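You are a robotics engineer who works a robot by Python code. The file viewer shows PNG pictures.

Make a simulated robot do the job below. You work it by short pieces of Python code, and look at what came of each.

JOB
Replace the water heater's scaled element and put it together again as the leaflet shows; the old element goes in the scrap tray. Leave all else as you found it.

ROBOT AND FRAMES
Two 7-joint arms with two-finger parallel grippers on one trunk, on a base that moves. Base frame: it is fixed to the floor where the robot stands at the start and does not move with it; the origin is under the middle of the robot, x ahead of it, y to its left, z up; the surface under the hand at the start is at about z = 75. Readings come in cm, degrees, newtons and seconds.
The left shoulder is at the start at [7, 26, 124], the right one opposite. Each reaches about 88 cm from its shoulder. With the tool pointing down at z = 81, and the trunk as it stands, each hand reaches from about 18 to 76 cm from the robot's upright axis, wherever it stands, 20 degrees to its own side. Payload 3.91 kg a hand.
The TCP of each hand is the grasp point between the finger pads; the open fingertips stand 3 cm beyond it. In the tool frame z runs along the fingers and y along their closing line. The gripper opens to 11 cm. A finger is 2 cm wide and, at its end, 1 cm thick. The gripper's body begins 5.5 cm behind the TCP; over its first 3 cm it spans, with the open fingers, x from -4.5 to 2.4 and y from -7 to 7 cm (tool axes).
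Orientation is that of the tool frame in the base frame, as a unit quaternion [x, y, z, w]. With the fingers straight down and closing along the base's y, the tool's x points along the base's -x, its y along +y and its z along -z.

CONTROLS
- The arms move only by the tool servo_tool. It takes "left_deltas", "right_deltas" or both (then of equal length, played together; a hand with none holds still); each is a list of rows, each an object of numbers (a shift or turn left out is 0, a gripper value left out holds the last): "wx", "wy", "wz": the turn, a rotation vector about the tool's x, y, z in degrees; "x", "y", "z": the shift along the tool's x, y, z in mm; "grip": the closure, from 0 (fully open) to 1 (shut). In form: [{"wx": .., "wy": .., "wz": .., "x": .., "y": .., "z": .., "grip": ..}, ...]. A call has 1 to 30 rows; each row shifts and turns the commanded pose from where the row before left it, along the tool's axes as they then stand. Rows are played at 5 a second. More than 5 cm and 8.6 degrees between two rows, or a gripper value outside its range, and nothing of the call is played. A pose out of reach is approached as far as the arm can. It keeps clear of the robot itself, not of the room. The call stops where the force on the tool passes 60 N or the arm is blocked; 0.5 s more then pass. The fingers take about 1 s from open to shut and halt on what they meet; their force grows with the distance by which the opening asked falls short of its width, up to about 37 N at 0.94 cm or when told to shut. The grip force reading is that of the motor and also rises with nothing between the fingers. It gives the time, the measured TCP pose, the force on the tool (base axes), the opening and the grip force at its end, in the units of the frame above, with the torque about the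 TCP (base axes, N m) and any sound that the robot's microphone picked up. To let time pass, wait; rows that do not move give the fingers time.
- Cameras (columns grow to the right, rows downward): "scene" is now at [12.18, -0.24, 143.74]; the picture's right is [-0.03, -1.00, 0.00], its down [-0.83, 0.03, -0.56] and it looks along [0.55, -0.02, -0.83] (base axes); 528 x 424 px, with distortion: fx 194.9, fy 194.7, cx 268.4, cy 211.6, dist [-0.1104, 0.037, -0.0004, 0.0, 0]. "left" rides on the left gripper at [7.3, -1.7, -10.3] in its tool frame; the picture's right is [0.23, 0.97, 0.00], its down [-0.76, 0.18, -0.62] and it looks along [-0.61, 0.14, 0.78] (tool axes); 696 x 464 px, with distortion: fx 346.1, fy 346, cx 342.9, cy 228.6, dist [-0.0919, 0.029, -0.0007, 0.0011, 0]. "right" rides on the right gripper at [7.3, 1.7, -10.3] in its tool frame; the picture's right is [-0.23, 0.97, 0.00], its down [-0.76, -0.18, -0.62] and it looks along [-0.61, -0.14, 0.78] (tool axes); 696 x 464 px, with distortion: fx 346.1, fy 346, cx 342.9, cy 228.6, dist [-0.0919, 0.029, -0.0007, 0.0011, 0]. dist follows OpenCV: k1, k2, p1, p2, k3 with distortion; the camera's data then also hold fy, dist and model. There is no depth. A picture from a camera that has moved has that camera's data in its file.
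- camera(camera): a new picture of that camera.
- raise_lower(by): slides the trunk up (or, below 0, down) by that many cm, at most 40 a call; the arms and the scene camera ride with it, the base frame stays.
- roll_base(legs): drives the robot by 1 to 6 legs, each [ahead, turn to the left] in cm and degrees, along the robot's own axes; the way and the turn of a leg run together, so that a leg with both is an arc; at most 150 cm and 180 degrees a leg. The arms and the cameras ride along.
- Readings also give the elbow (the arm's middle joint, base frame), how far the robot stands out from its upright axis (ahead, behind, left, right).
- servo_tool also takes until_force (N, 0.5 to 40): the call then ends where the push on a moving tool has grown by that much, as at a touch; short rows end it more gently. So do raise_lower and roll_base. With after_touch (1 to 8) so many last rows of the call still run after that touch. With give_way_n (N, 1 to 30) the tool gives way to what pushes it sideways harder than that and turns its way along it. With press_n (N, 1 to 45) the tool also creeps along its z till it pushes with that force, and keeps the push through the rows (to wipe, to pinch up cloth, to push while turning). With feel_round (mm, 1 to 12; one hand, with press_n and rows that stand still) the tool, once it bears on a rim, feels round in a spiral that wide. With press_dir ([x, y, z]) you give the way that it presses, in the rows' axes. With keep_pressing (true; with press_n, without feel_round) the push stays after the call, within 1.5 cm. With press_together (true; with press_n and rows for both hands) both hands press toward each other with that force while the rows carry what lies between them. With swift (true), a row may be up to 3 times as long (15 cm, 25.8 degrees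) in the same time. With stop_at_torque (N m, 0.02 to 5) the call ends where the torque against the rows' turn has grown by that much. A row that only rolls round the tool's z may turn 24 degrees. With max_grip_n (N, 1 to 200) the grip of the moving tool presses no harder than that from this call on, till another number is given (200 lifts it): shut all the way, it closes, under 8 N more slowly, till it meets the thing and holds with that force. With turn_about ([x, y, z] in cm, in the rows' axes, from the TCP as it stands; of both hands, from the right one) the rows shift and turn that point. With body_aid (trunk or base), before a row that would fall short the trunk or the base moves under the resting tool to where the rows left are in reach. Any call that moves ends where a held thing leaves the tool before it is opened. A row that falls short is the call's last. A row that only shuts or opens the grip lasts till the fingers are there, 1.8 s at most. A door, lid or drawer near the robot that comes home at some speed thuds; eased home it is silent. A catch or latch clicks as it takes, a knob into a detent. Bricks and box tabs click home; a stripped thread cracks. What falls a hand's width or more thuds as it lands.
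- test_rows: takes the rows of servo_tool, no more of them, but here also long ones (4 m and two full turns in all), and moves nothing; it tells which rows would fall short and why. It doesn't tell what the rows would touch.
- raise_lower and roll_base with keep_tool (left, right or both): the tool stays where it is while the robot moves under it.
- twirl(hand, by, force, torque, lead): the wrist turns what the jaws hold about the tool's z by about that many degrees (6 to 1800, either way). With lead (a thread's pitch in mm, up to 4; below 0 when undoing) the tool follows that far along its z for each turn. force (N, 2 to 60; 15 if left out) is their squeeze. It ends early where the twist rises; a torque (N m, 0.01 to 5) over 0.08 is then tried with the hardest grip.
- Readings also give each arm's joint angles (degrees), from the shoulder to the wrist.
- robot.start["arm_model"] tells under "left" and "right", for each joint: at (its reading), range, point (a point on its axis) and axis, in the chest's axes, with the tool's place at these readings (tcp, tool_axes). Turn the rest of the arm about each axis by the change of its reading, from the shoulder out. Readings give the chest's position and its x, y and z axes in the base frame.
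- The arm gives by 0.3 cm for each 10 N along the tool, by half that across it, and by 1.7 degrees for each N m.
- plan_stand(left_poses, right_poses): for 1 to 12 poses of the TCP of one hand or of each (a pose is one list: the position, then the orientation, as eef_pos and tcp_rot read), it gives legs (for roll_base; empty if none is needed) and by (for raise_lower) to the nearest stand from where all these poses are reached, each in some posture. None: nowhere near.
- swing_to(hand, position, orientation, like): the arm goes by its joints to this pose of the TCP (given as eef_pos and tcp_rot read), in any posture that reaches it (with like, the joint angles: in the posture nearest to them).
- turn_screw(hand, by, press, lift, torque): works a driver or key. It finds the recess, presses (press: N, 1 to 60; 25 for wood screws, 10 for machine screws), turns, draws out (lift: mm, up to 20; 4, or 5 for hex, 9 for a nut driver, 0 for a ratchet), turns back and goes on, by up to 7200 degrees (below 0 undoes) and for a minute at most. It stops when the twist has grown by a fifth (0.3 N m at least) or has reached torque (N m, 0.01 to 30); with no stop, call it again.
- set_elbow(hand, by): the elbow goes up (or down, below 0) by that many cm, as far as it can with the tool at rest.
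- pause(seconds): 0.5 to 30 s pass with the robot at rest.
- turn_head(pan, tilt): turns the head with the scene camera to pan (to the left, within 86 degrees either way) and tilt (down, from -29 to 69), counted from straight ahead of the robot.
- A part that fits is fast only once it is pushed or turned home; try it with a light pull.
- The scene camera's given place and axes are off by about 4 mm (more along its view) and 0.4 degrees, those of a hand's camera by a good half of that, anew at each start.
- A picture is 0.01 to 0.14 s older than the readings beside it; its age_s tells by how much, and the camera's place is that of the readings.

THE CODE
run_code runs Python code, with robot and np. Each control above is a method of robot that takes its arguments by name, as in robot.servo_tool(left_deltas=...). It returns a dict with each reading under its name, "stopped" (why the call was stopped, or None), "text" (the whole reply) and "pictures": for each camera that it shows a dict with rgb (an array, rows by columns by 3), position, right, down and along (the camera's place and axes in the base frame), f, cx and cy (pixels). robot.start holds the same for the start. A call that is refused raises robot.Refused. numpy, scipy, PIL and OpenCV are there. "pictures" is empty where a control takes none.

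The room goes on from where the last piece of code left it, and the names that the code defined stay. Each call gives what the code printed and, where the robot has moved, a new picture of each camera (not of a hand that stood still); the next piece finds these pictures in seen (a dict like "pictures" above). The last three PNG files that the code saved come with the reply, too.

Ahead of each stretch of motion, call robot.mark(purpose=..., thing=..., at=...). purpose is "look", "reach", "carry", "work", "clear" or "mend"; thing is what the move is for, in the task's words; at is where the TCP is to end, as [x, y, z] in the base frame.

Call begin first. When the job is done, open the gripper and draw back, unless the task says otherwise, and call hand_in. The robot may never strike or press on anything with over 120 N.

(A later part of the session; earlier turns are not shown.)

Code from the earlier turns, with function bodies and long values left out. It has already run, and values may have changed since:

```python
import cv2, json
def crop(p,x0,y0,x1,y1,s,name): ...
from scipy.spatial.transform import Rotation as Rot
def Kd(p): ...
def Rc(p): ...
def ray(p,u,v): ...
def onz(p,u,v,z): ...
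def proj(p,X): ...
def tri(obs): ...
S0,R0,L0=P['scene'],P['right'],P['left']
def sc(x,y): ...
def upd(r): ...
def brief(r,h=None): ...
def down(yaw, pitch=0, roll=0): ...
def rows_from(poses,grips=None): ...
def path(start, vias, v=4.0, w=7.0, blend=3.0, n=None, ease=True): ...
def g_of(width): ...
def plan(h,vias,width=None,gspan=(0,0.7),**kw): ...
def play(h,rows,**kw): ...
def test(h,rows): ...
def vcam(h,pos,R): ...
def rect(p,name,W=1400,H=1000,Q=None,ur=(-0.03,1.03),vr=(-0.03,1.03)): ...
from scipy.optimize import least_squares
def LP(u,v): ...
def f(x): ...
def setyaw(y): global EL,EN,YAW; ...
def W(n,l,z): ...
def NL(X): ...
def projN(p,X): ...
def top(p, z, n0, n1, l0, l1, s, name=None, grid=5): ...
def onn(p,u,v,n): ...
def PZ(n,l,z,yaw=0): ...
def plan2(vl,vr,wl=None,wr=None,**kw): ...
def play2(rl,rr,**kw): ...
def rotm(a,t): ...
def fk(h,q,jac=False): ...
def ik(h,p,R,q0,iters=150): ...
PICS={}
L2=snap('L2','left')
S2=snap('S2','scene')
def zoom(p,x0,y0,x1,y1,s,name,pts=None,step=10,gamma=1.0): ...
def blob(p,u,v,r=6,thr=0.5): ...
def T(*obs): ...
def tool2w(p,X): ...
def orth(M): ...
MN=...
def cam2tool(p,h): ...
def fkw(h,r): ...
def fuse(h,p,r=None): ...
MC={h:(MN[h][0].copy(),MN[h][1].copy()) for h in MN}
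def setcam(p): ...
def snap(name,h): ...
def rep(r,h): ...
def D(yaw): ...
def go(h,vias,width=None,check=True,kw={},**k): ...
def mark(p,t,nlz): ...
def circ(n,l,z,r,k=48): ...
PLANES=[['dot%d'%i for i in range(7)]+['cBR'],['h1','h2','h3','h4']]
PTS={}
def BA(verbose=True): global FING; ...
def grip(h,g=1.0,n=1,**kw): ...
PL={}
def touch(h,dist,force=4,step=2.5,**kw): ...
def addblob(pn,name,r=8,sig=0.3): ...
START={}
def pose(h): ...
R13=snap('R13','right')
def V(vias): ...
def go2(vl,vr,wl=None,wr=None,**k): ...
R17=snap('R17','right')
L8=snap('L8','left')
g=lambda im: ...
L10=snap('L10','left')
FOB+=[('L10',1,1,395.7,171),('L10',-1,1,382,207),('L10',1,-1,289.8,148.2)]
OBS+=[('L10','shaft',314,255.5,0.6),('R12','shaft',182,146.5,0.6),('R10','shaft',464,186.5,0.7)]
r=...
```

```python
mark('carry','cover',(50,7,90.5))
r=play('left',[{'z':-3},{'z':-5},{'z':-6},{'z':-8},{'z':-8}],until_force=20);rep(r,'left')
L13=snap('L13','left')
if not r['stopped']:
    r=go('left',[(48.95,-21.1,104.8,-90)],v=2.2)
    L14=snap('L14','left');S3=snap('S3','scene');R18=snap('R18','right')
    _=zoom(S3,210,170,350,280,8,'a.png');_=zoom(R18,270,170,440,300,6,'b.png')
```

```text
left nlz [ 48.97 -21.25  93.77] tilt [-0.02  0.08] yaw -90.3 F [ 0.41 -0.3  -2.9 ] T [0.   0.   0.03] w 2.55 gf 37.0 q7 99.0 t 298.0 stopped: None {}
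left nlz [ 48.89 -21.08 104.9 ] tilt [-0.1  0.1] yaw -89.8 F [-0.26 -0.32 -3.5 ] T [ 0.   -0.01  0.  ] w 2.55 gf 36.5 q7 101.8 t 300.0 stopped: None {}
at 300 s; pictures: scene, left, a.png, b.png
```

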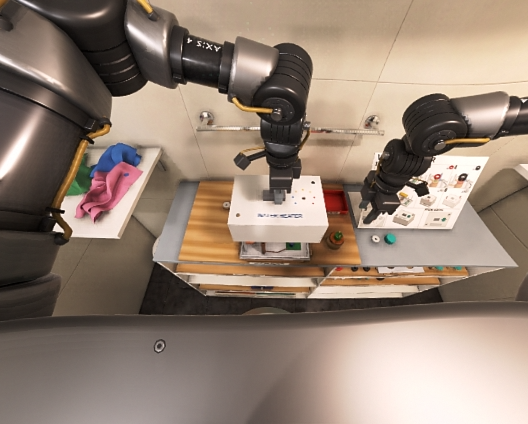

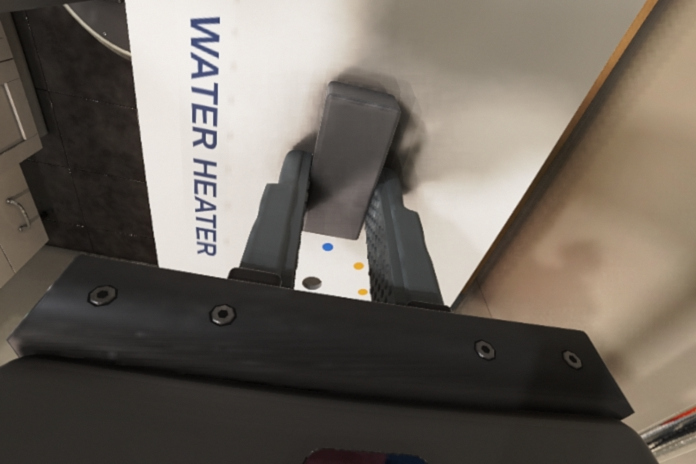

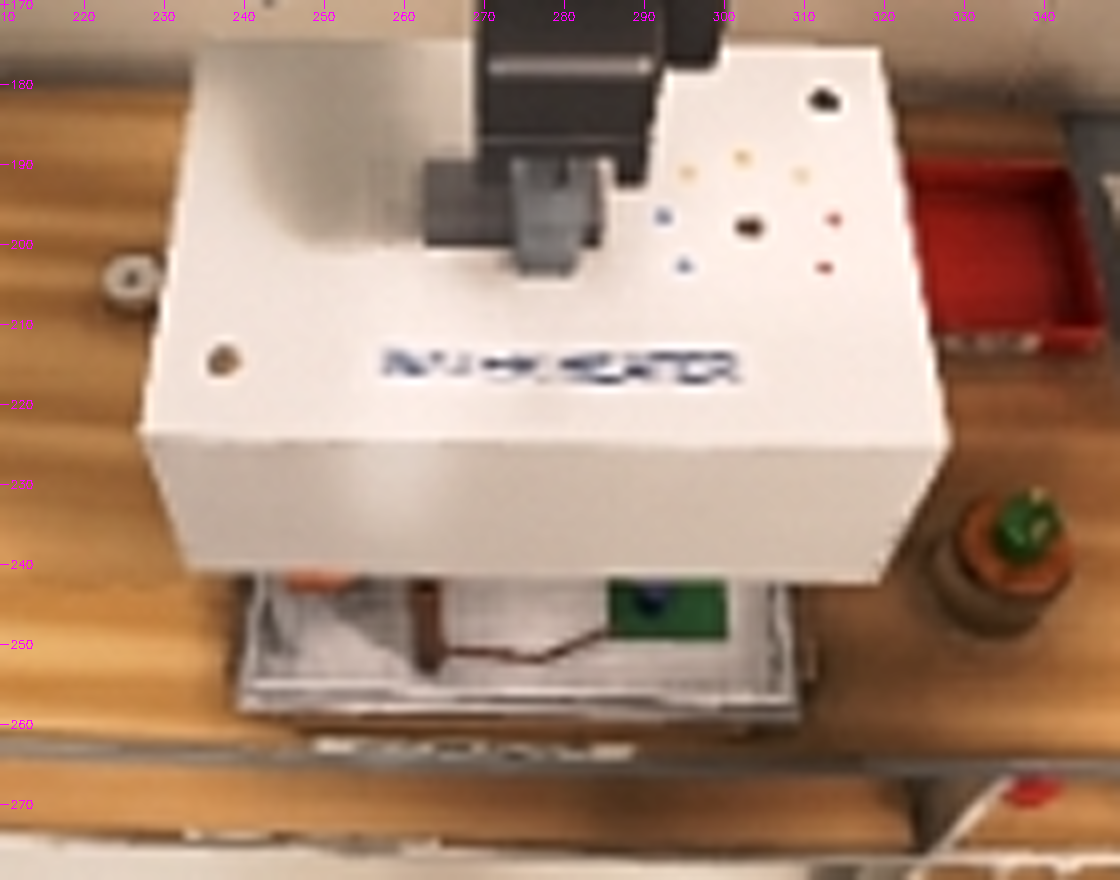

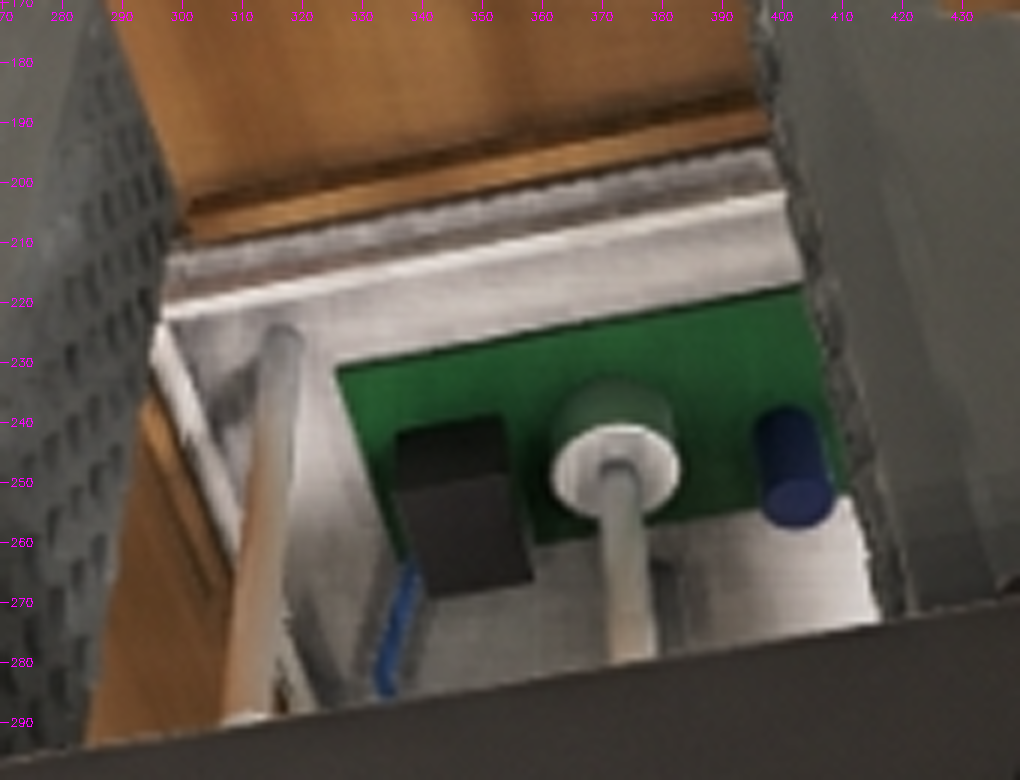

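```python
r=go('left',[(49.8,7,104.8,-90),(49.8,7,92.2,-90)],v=3.4,blend=1.8)
L15=snap('L15','left')
r=touch('left',3.6,force=5)
L16=snap('L16','left');PL['cover']=NL(L16['tp'])
S4=snap('S4','scene');_=zoom(S4,160,170,350,280,6,'a.png')
```

```text
left nlz [49.9   7.13 91.98] tilt [ 0.13 -0.18] yaw -89.8 F [ 0.83  0.61 -3.3 ] T [-0.    0.01  0.01] w 2.55 gf 37.0 q7 76.8 t 303.5 stopped: None {}
left nlz [49.83  7.09 90.03] tilt [ 0.01 -0.06] yaw -89.9 F [ 0.06 -0.58 -1.5 ] T [ 0.22 -0.06  0.  ] w 2.55 gf 37.4 q7 75.9 t 306.0 stopped: stopped in row 10 (left hand): the force on the tool changed by as much as was asked; the commanded pose now lies on the row's line, as far along as the tool got {'stopped in row 10 (left hand)': "the force on the tool changed by as much as was asked; the commanded pose now lies on the row's line, as far along as the tool got"}
at 306 s; pictures: scene, left, a.png
```

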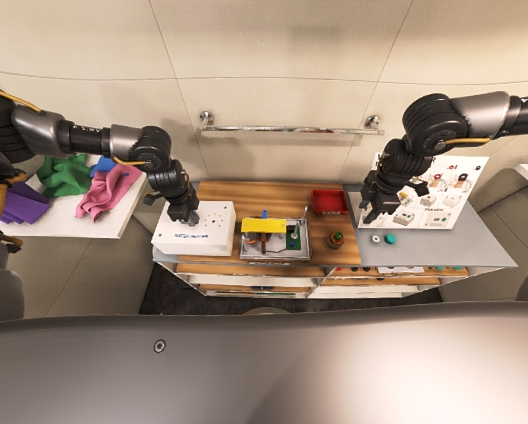

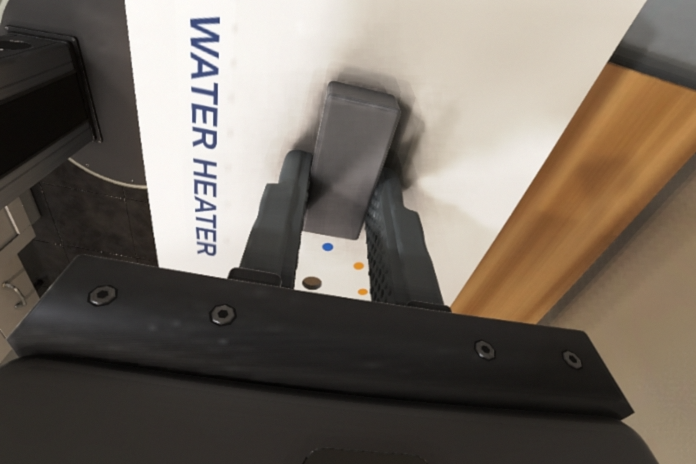

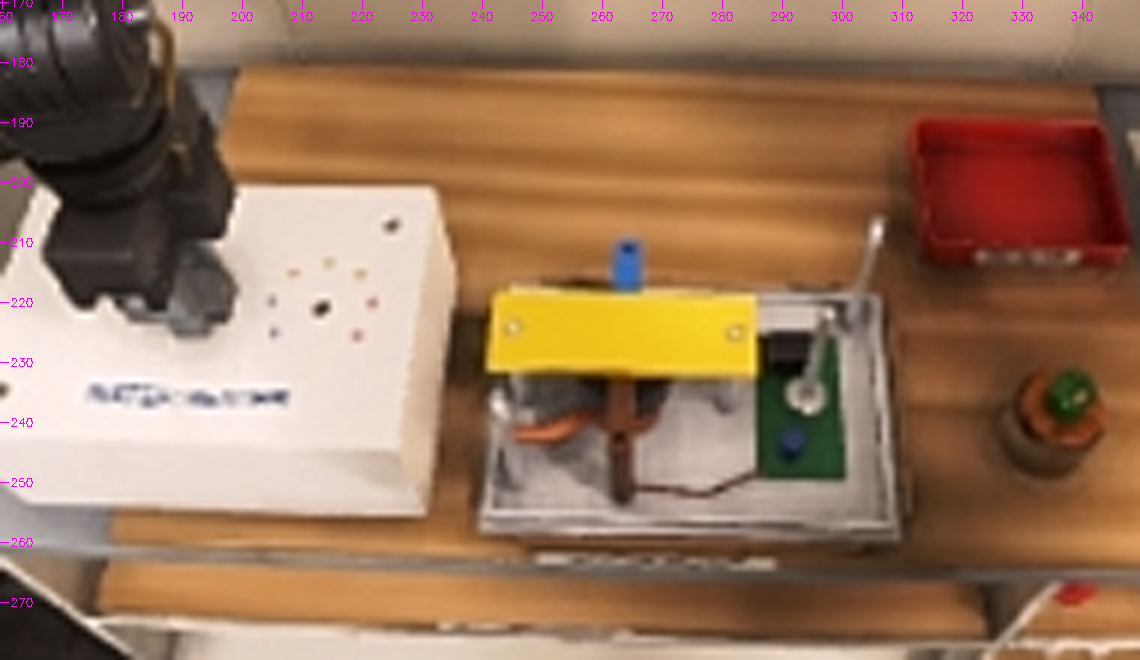

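```python
print('check studR',NL(onz(S4,305.8,208.3,89.58)),'shaft',NL(onz(S4,297.7,222,89.25)))
for z in (86,87): print(z,NL(onz(S4,245,224.3,z)),NL(onz(S4,282.3,225,z)),NL(onz(S4,264.3,211,z)))
mark('clear','cover',(49.8,7,95))
r=play('left',[{'grip':g_of(4.6)}]);L17=snap('L17','left')
mark('reach','yellow guard',(48.9,-16.5,89))
r=go('left',[(49.8,7,95.5,-90),(49,-8,97.5,-90),(48.9,-14.5,96,-90)],width=6.5,gspan=(0.3,0.8),v=3.6,blend=2.0)
L18=snap('L18','left')
_=zoom(L18,170,0,530,290,3,'a.png')
```

```text
check studR [ 53.87 -30.53  89.58] shaft [ 48.66 -27.5   89.25]
86 [ 49.36 -10.09  86.  ] [ 49.33 -22.73  86.  ] [ 54.92 -16.47  86.  ]
87 [ 48.78 -10.24  87.  ] [ 48.75 -22.66  87.  ] [ 54.25 -16.51  87.  ]
left nlz [ 49.19 -14.6   96.14] tilt [-0.   -0.06] yaw -90.1 F [-0.69 -0.78  0.8 ] T [0.05 0.02 0.02] w 6.47 gf 0.0 q7 99.0 t 308.9 stopped: None {}
at 309 s; pictures: scene, left, a.png
```

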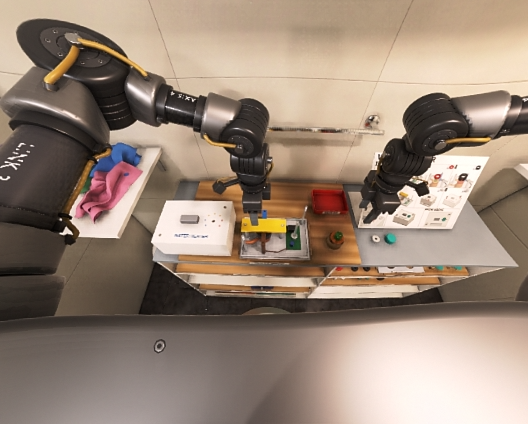

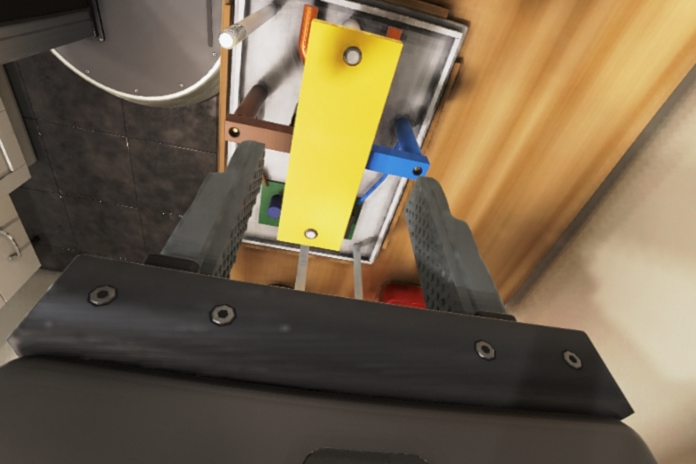

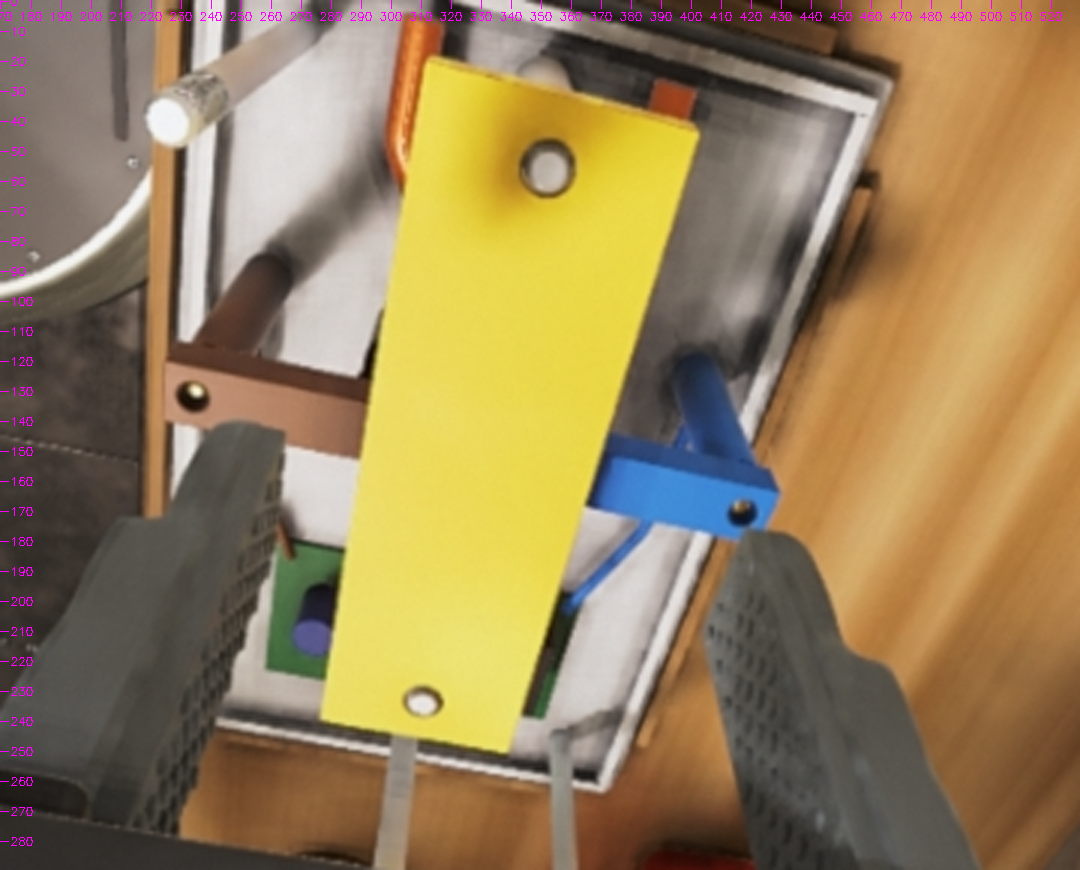

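```python
S5=snap('S5','scene')
_=zoom(S5,160,190,320,270,9,'a.png',step=5,pts=proj(S5,[W(*PTS[k]) for k in('studL','studR','shaft')]))
_=zoom(S2,225,190,330,270,12,'b.png',step=5,pts=proj(S2,[W(*PTS[k]) for k in PTS]))
print(S2['position'],S4['position'],S5['position'],Rc(S2).round(4).tolist(),Rc(S5).round(4).tolist())
```

```text
[ 22.76 -10.16 143.78] [ 22.76 -10.08 143.27] [ 22.74 -10.12 143.18] [[0.4337, -0.901, -0.0005], [-0.7496, -0.3605, -0.5551], [0.5, 0.2412, -0.8318]] [[0.4332, -0.9013, -0.0002], [-0.7497, -0.3603, -0.5551], [0.5002, 0.2406, -0.8318]]
at 309 s; pictures: a.png, b.png
```

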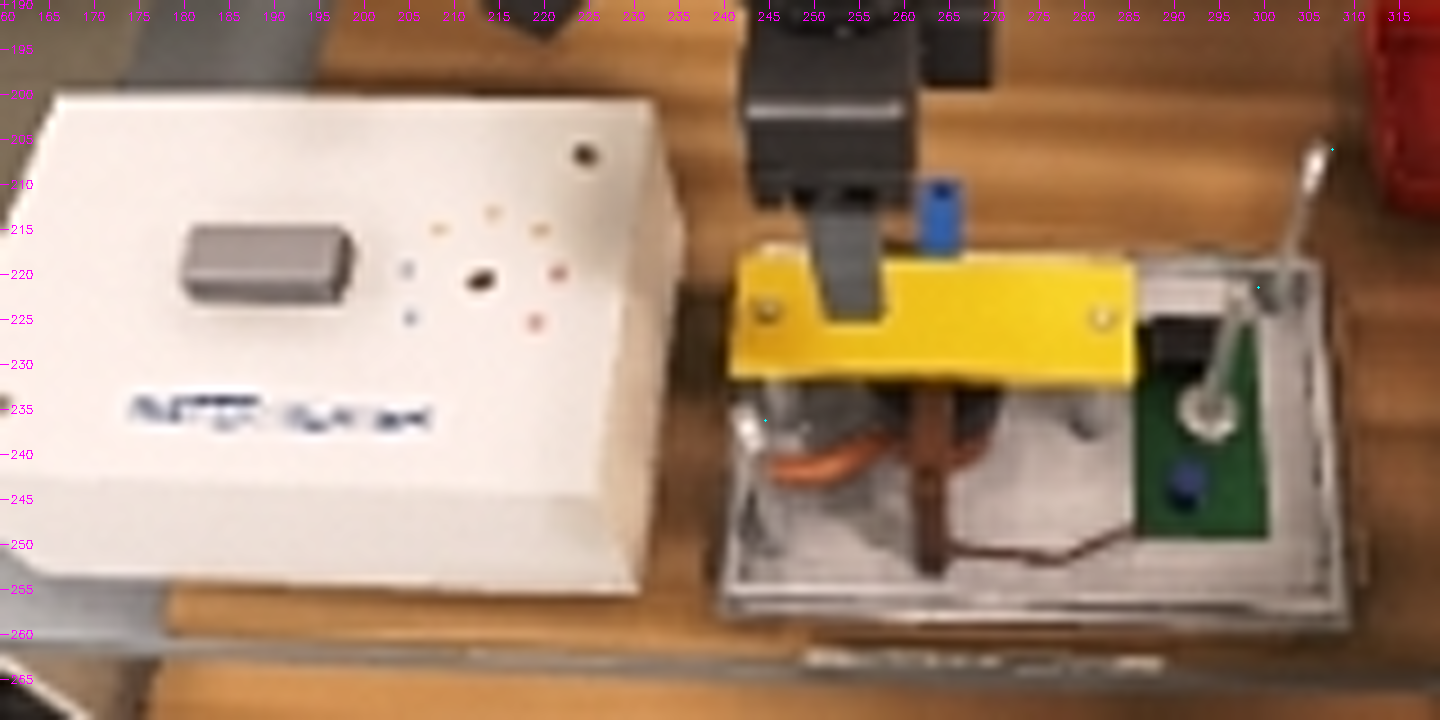

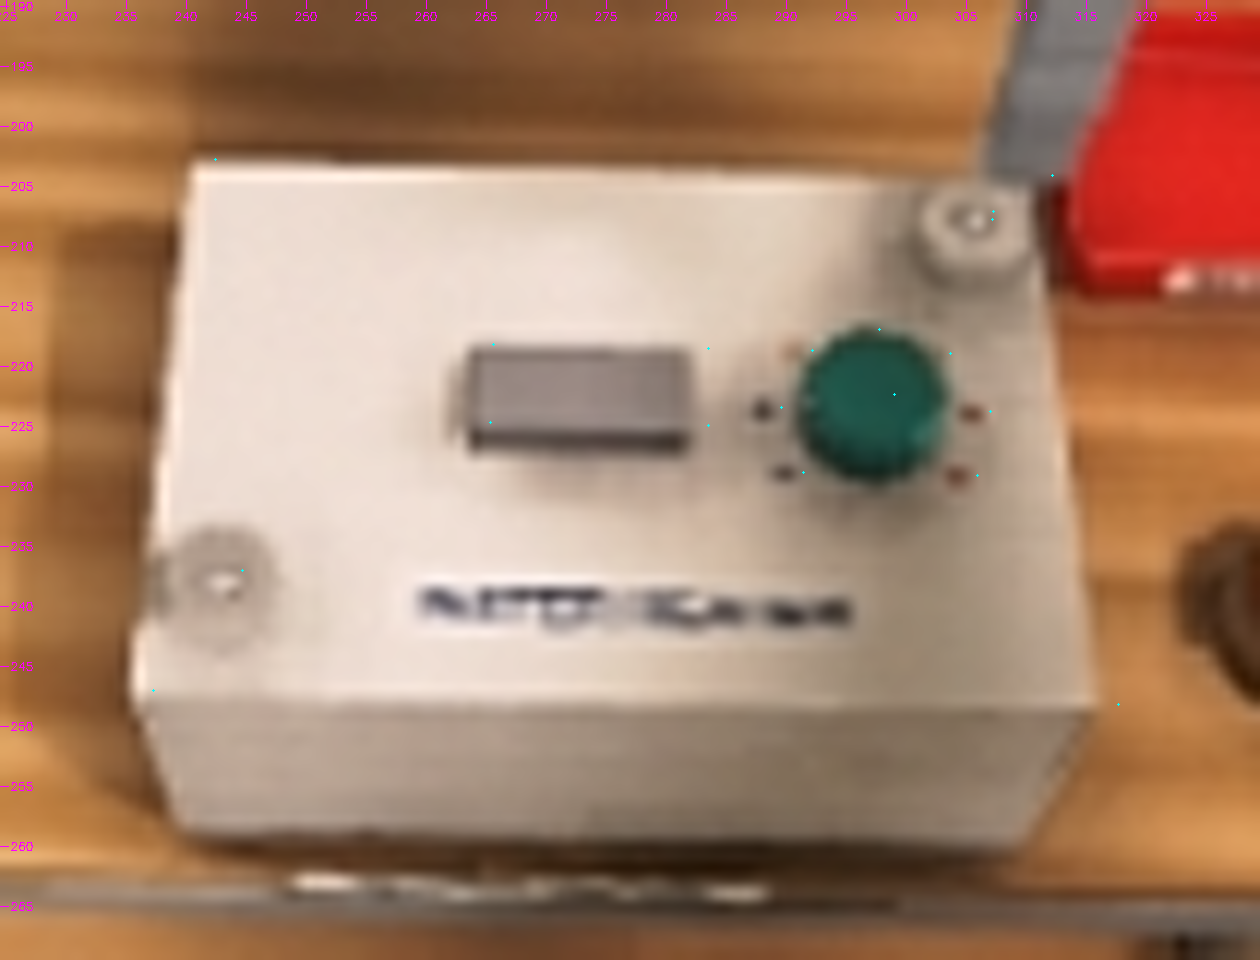

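```python
def scor(p):
    q=dict(p);q['cx']=268.4-1.7;q['cy']=211.6+0.25;return q
Sc=scor(S5)
print('studL in L18',NL(onz(L18,227,40,89.58)),proj(L18,W(*PTS['studL'])))
for nm,a,b in (('pegL',(352.3,55.5),(244.8,224)),('pegR',(310.7,233.5),(282,224.8)),('FLc',(311.5,21),(240.5,231.4)),('FRc',(276.5,240),(285.7,232.3)),('BRc',(339,250.5),(285.5,218.6)),('BLc',(402,42.5),(241.5,217.8)),('bluehole',(416.7,170),(264.3,210.7)),('brownhole',(234,131.3),(262.7,242.8))):
    print(nm,T((L18,*a),(Sc,*b)))
_=top(L18,86.6,39,59,-27,-7,50,'a.png',grid=1)
```

```text
studL in L18 [ 43.26 -10.87  89.58] [[221.92  38.93]]
pegL (array([ 48.96, -10.78,  87.01]), [0.04, 0.04])
pegR (array([ 48.95, -23.15,  86.86]), [0.01, 0.01])
FLc (array([46.53, -9.63, 86.41]), [0.18, 0.18])
FRc (array([ 46.45, -24.41,  86.61]), [0.18, 0.18])
BRc (array([ 51.37, -24.38,  86.83]), [0.04, 0.04])
BLc (array([51.18, -9.53, 87.34]), [0.06, 0.06])
bluehole (array([ 55.07, -17.04,  85.86]), [0.1, 0.1])
brownhole (array([ 42.86, -16.94,  85.72]), [0.07, 0.07])
at 309 s; pictures: a.png
```

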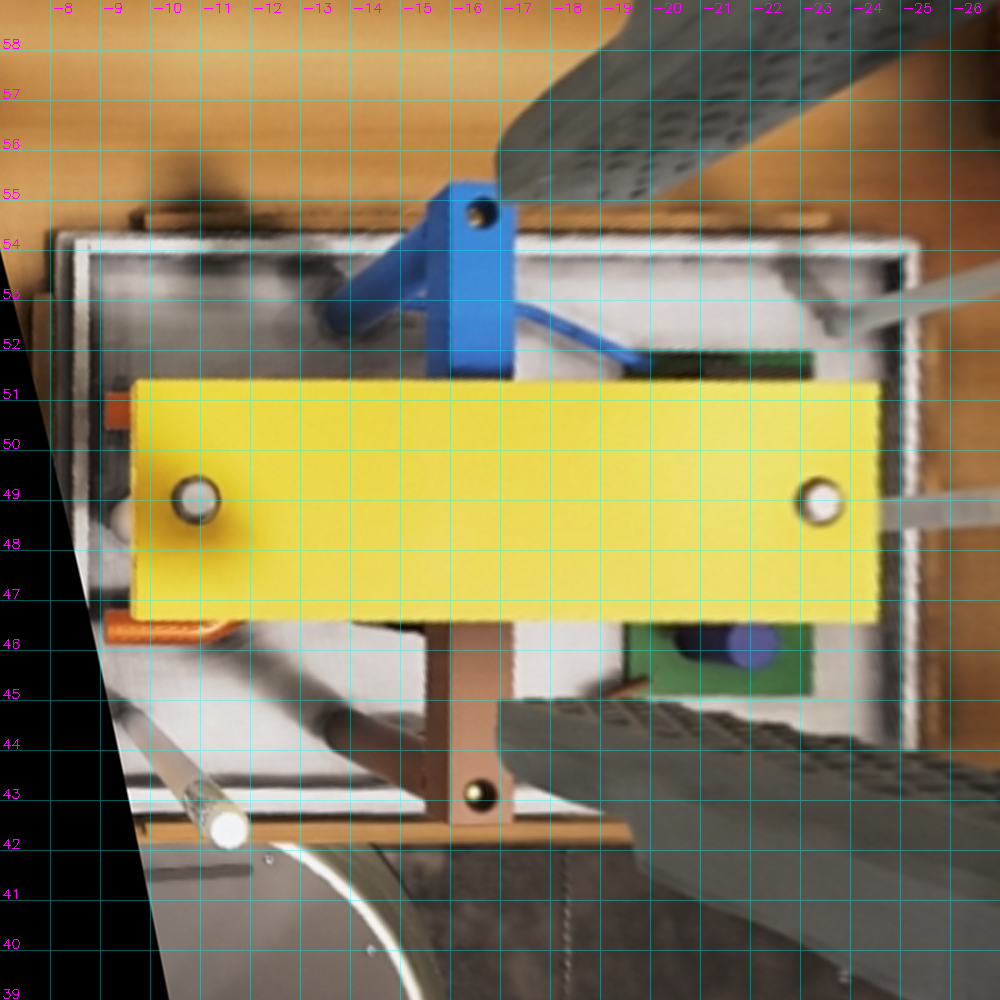

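```python
OBS+=[('L18','studL',227,40,0.6)]
BA(False);print(NL(L18['tp']),NL(onz(L18,352.3,55.5,86.9)),NL(onz(L18,310.7,233.5,86.9)))
START['left']=L18
r=go('left',[(48.85,-16.97,92.5,-90),(48.85,-16.97,90.3,-90)],width=6.2,v=2.0,blend=1.2)
L19=snap('L19','left')
_=zoom(L19,170,0,530,290,3,'a.png')
```

```text
[ 49.07 -14.59  96.17] [ 48.86 -10.83  86.9 ] [ 48.83 -23.14  86.9 ]
left nlz [ 48.59 -16.88  90.22] tilt [-0.02 -0.12] yaw -90.1 F [ 0.02  0.76 -0.9 ] T [ 0.    0.   -0.01] w 6.28 gf 0.0 q7 98.2 t 310.3 stopped: None {}
at 310 s; pictures: scene, left, a.png
```

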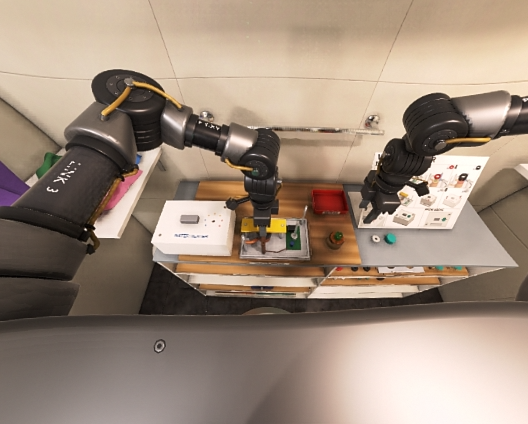

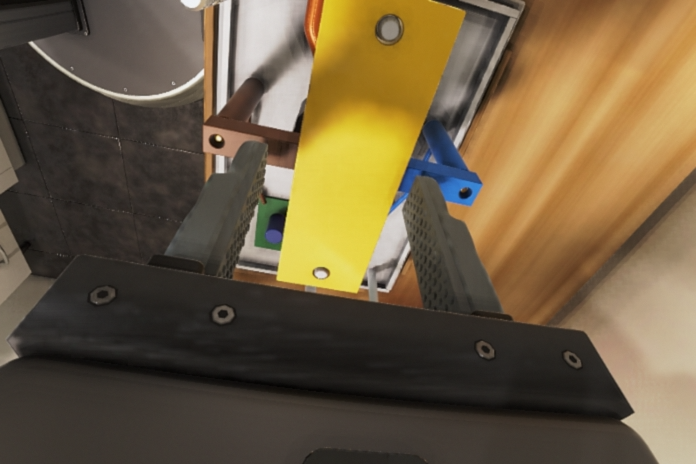

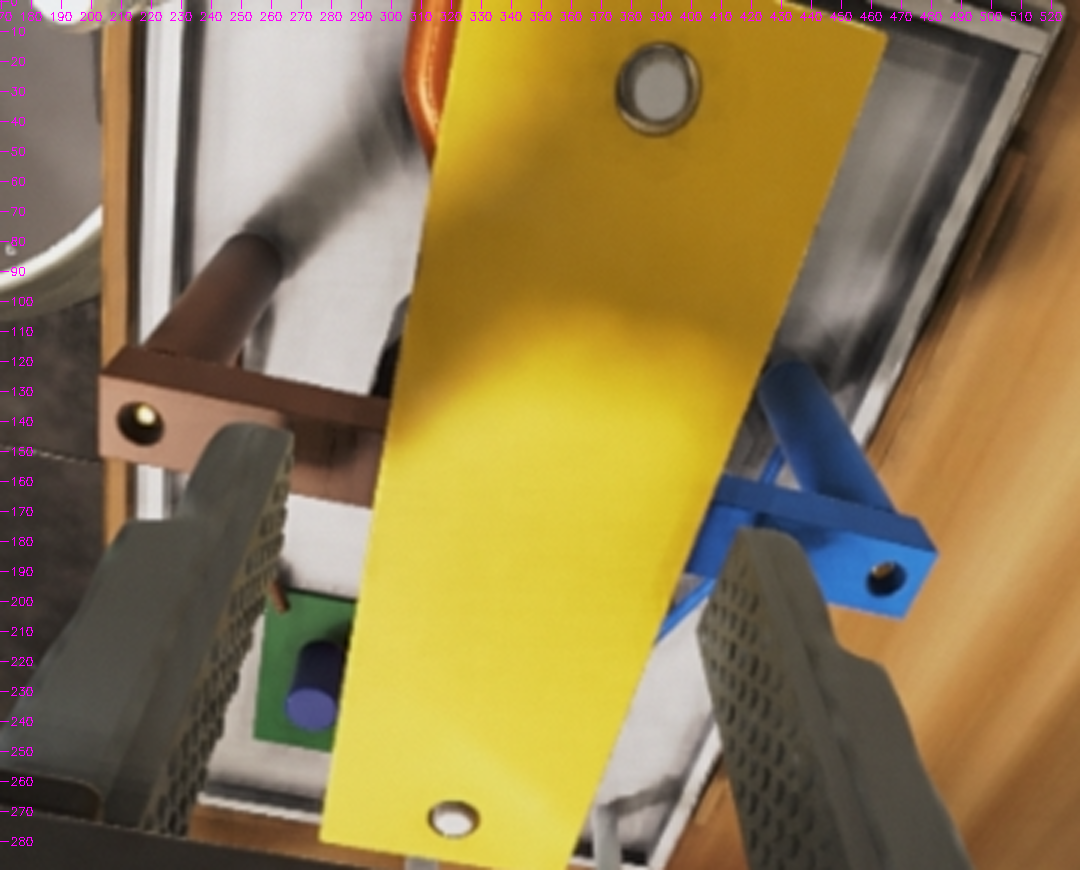

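```python
SOBS=[]
def BA(verbose=True,show=None):
    global FING
    names=sorted({o[1] for o in OBS});pics=sorted({o[0] for o in OBS})
    X0=[]
    for nme in names:
        if nme in PTS: X0.append(W(*PTS[nme]));continue
        ob=[(PICS[o[0]],o[2],o[3]) for o in OBS if o[1]==nme]+[(scor(PICS[o[0]]),o[2],o[3]) for o in SOBS if o[1]==nme]
        X0.append(tri(ob)[0] if len(ob)>1 else onz(*ob[0],85))
    ni={n:i for i,n in enumerate(names)};pi={n:i for i,n in enumerate(pics)}
    def unpack(x):
        M={h:(MN[h][0]+x[6*k:6*k+3],Rot.from_rotvec(x[6*k+3:6*k+6],degrees=True).apply(MN[h][1])) for k,h in enumerate(('right','left'))}
        F=x[12:15];dP=x[15:15+6*len(pics)].reshape(-1,6);X=x[15+6*len(pics):].reshape(-1,3);return M,F,dP,X
    K,dd=Kd(R0)
    def pj(c,A,Xt):
        c=(Xt-c)@A.T;x=c[...,0]/c[...,2];y=c[...,1]/c[...,2];r2=x*x+y*y;k=1+dd[0]*r2+dd[1]*r2*r2
        return np.stack([K[0,0]*(x*k+2*dd[2]*x*y+dd[3]*(r2+2*x*x))+K[0,2],K[1,1]*(y*k+dd[2]*(r2+2*y*y)+2*dd[3]*x*y)+K[1,2]],-1)
    op=np.array([pi[o[0]] for o in OBS]);on=np.array([ni[o[1]] for o in OBS]);ouv=np.array([o[2:4] for o in OBS]);osg=np.array([o[4] for o in OBS])[:,None]
    oh=np.array([PICS[o[0]]['hand']=='right' for o in OBS]);TP=np.array([PICS[n]['tp0'] for n in pics]);TR=Rot.concatenate([PICS[n]['tR0'] for n in pics])
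    fh=np.array([PICS[o[0]]['hand']=='right' for o in FOB]);fw=np.array([PICS[o[0]]['w'] for o in FOB]);fa=np.array([o[1:] for o in FOB],float)
    sc_=[(scor(PICS[o[0]]),ni[o[1]],np.array(o[2:4]),o[4]) for o in SOBS if o[1] in ni]
    def f(x):
        M,F,dP,X=unpack(x);res=[]
        Rm=(Rot.from_rotvec(dP[:,3:],degrees=True)*TR).as_matrix()
        Xt=np.einsum('nji,nj->ni',Rm[op],X[on]-(TP+dP[:,:3])[op])
        res.append(((np.where(oh[:,None],pj(*M['right'],Xt),pj(*M['left'],Xt))-ouv)/osg).ravel())
        Xt=np.c_[fa[:,0]*F[0],fa[:,1]*(fw/2+F[1]),np.full(len(fw),F[2])]
        res.append(((np.where(fh[:,None],pj(*M['right'],Xt),pj(*M['left'],Xt))-fa[:,2:])/0.7).ravel())
        for p,i,uv,sg in sc_: res.append((np.array(projN(p,X[i]))-uv)/sg)
        res.append(x[:12]/np.array([.2,.2,.25,.25,.25,.25]*2));res.append((F-[1,0,3])/[.1,.05,.1]);res.append((dP/np.array([.075]*3+[.06]*3)).ravel())
        for pl in PLANES:
            z=X[[ni[a] for a in pl if a in ni],2]
            if len(z): res.append((z-z.mean())/0.02)
        res.append((X-np.array(X0)).ravel()/20)
        return np.concatenate(res)
    x0=np.r_[BAX,np.zeros(6*len(pics)),np.ravel(X0)]
    s=least_squares(f,x0,loss='soft_l1',f_scale=2,max_nfev=25);M,F,dP,X=unpack(s.x);FING=F;BAX[:]=s.x[:15]
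    sd=np.sqrt(np.diag(np.linalg.inv(s.jac.T@s.jac)));sdX=sd[15+6*len(pics):].reshape(-1,3)
    for h in M: MC[h]=M[h]
    for n in pics:
        p=PICS[n];d=dP[pi[n]];p['tp']=p['tp0']+d[:3];p['tR']=Rot.from_rotvec(d[3:],degrees=True)*p['tR0']
    for p in PICS.values():
        if 'tp0' in p: setcam(p)
    for n in names: PTS[n]=NL(X[ni[n]])
    e=np.abs(s.fun[:2*len(OBS)]).reshape(-1,2).max(1)
    print('rms %.2f'%np.sqrt((s.fun**2).mean()),'outliers',[(OBS[i][:2],round(e[i],1)) for i in np.where(e>2.5)[0]])
    if verbose: print('mount',s.x[:12],'finger',F)
    for n in (show or []):
        if n in PTS: print(n,PTS[n],'sdz %.2f'%sdX[ni[n],2])
        else: print(n,'tp',NL(PICS[n]['tp']),'corr',NL(dP[pi[n],:3]))
BAX=np.r_[np.zeros(12),1,0,3]
OBS+=[('L18','pegL',352.3,55.5,0.6),('L19','pegL',389.3,29.3,0.6),('L18','pegR',310.7,233.5,0.6),('L19','pegR',321,272.7,0.6),
 ('L18','plFR',276.5,240,0.6),('L19','plFR',276.3,280,0.6),('L18','plBL',402,42.5,0.6),('L19','plBL',465.3,11.3,0.6),
 ('L18','blueH',416.7,170,0.6),('L19','blueH',465,192.2,0.6),('L18','brownH',234,131.3,0.6),('L19','brownH',216.5,140.5,0.6),
 ('L18','blueC',429.5,164,0.6),('L19','blueC',482.3,183.5,0.6),('L18','pcbFR',258.3,222.7,0.6),('L19','pcbFR',254.3,245.7,0.6),('L18','cap',273.7,211.7,0.6),('L19','cap',273.7,236,0.6),('R18','cap',402.3,253.3,0.6)]
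SOBS+=[('S5','pegL',244.8,224,0.5),('S5','pegR',282,224.8,0.5),('S5','blueH',264.3,210.7,0.5),('S5','brownH',262.7,242.8,0.6),('S5','plFR',285.7,232.3,0.6)]
PLANES+=[['pegL','pegR','plFR','plBL'],['blueH','brownH','blueC']]
BA(show=['pegL','pegR','plFR','plBL','blueH','brownH','blueC','pcbFR','cap','L18','L19'])
```

```text
rms 0.43 outliers []
mount [ 0.04  0.05  0.05 -0.01 -0.13  0.11  0.23  0.1   0.18 -0.14 -0.14 -0.02] finger [0.96 0.08 2.95]
pegL [ 48.92 -10.82  86.89] sdz 0.14
pegR [ 48.88 -23.17  86.89] sdz 0.14
plFR [ 46.5  -24.35  86.89] sdz 0.14
plBL [51.26 -9.65 86.89] sdz 0.14
blueH [ 54.95 -17.    85.85] sdz 0.17
brownH [ 42.83 -16.94  85.85] sdz 0.17
blueC [ 55.59 -16.34  85.85] sdz 0.18
pcbFR [ 43.93 -30.3   78.06] sdz 0.97
cap [ 45.57 -26.96  80.16] sdz 0.14
L18 tp [ 49.11 -14.59  96.2 ] corr [-0.08  0.01  0.06]
L19 tp [ 48.49 -16.87  90.22] corr [-0.09  0.01  0.  ]
at 310 s; pictures: none, as the robot has not moved
```

```python
START['left']=L19
r=go('left',[(48.85,-16.98,89.15,-90)],v=0.5,kw=dict(until_force=3))
L20=snap('L20','left')
if not r['stopped']:
    r=grip('left',1.0,2,max_grip_n=25);L21=snap('L21','left')
    _=zoom(L21,170,0,530,290,3,'a.png')
```

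```text
left nlz [ 49.09 -16.96  89.11] tilt [-0.03 -0.05] yaw -90.2 F [ 0.97 -0.77 -0.2 ] T [-0.01  0.04  0.03] w 6.28 gf 0.2 q7 96.6 t 311.4 stopped: None {}
left nlz [ 49.04 -17.07  89.04] tilt [-0.1   0.02] yaw -90.2 F [-0.8  -0.07  0.3 ] T [-0.   -0.01 -0.02] w 4.71 gf 21.9 q7 96.5 t 313.0 stopped: None {'left_mean force': [-0.13, -0.13, -0.1], 'right_mean force': [0.07, 0.01, 0.06]}
at 313 s; pictures: scene, left, a.png
```

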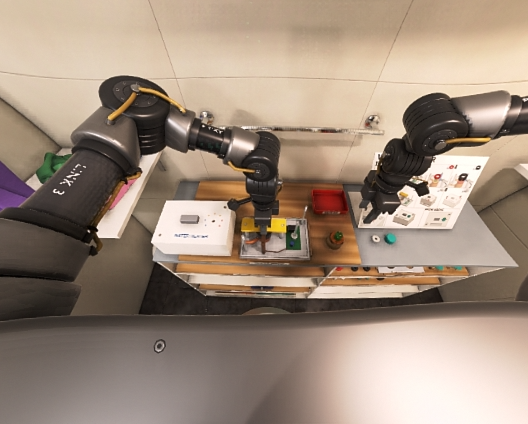

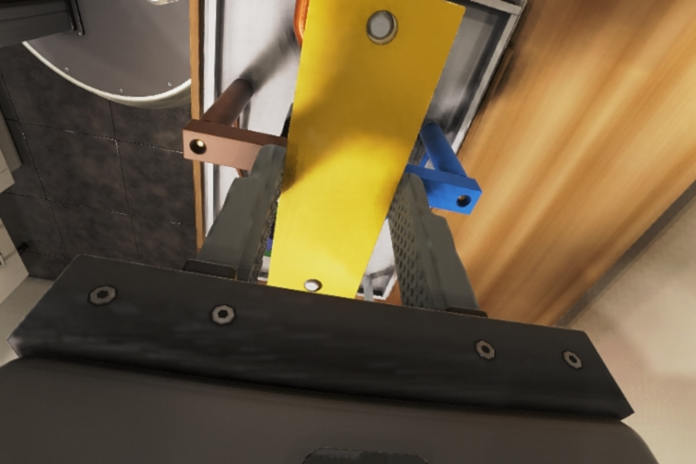

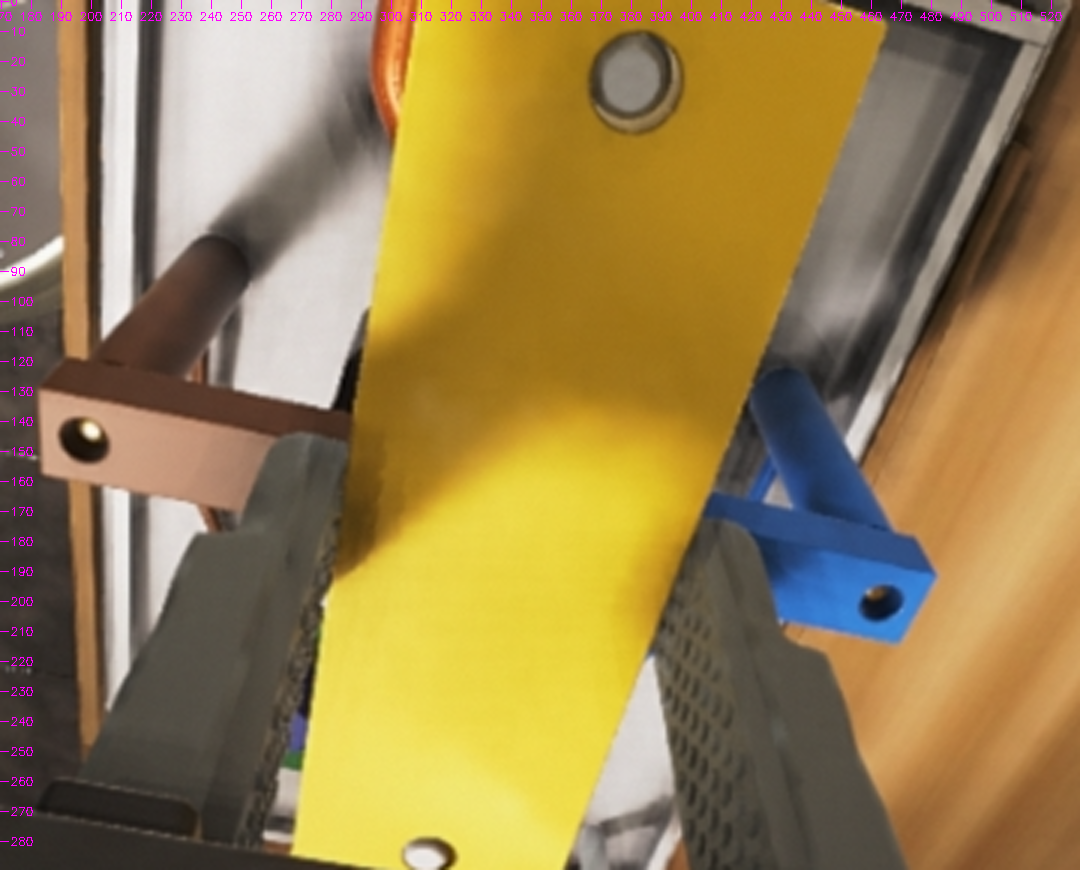

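```python
mark('carry','yellow guard',(49,5,96))
r=play('left',[{'z':-2},{'z':-3},{'z':-4},{'z':-5},{'z':-6}],until_force=15);rep(r,'left')
L22=snap('L22','left');_=zoom(L22,170,0,530,290,3,'a.png')
```

```text
left nlz [ 49.16 -16.97  91.14] tilt [-0.07 -0.02] yaw -90.1 F [-0.16  0.84  0.1 ] T [-0.04 -0.01 -0.04] w 4.71 gf 22.2 q7 97.8 t 314.5 stopped: None {}
at 314 s; pictures: scene, left, a.png
```

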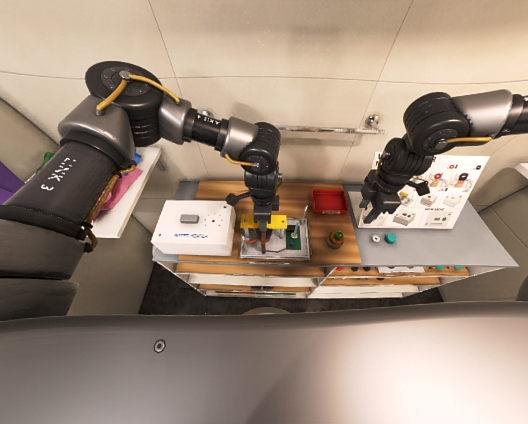

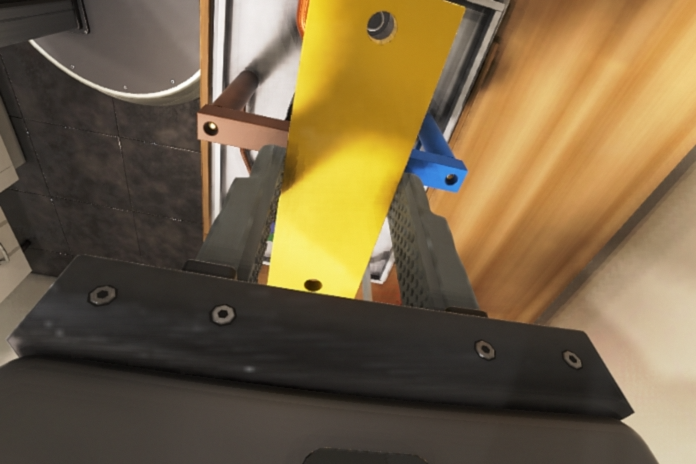

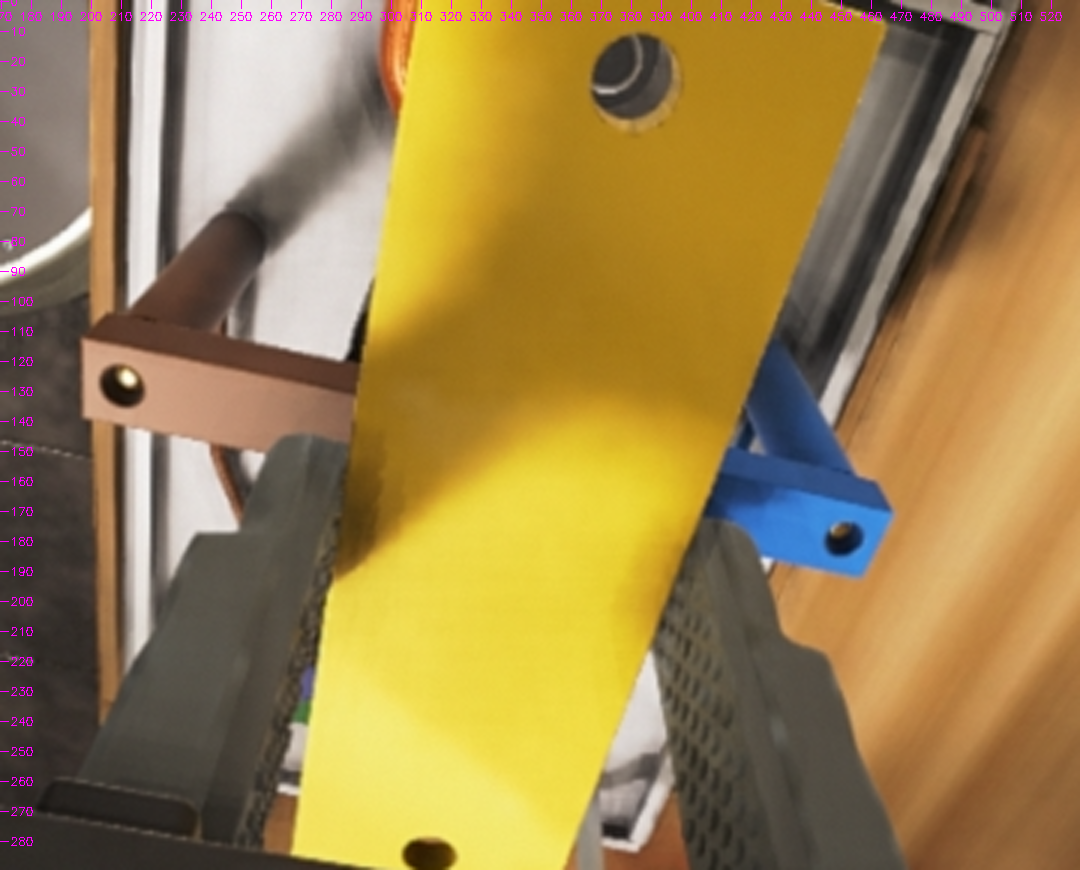

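```python
mark('reach','blue link',(52.45,-17,88))
r=go2([(49.1,-16.5,95,-90),(49,0,96.5,-90),(49,7,96,-90)],[(50,-38,99,120),(52.45,-22,97.5,172),(52.45,-17,94.5,180)],None,None,v=3.5,w=7.0,blend=2.0)
R19=snap('R19','right');S6=snap('S6','scene')
_=zoom(R19,150,20,550,290,3,'a.png')
_=top(R19,85.85,39,59,-27,-7,50,'b.png',grid=1)
```

```text
left nlz [48.98  6.89 95.88] tilt [ 0.02 -0.01] yaw -89.7 F [-0.36  0.17 -1.5 ] T [0.02 0.   0.03] w 4.71 gf 22.2 q7 80.4 t 318.4 stopped: None {}
right nlz [ 52.48 -17.02  94.45] tilt [ 0.05 -0.2 ] yaw 180.0 F [-0.18  0.08 -0.4 ] T [-0.   -0.03  0.01] w 4.4 gf 0.1 q7 9.1 t 318.4 stopped: None {}
at 318 s; pictures: scene, right, left, a.png, b.png
```

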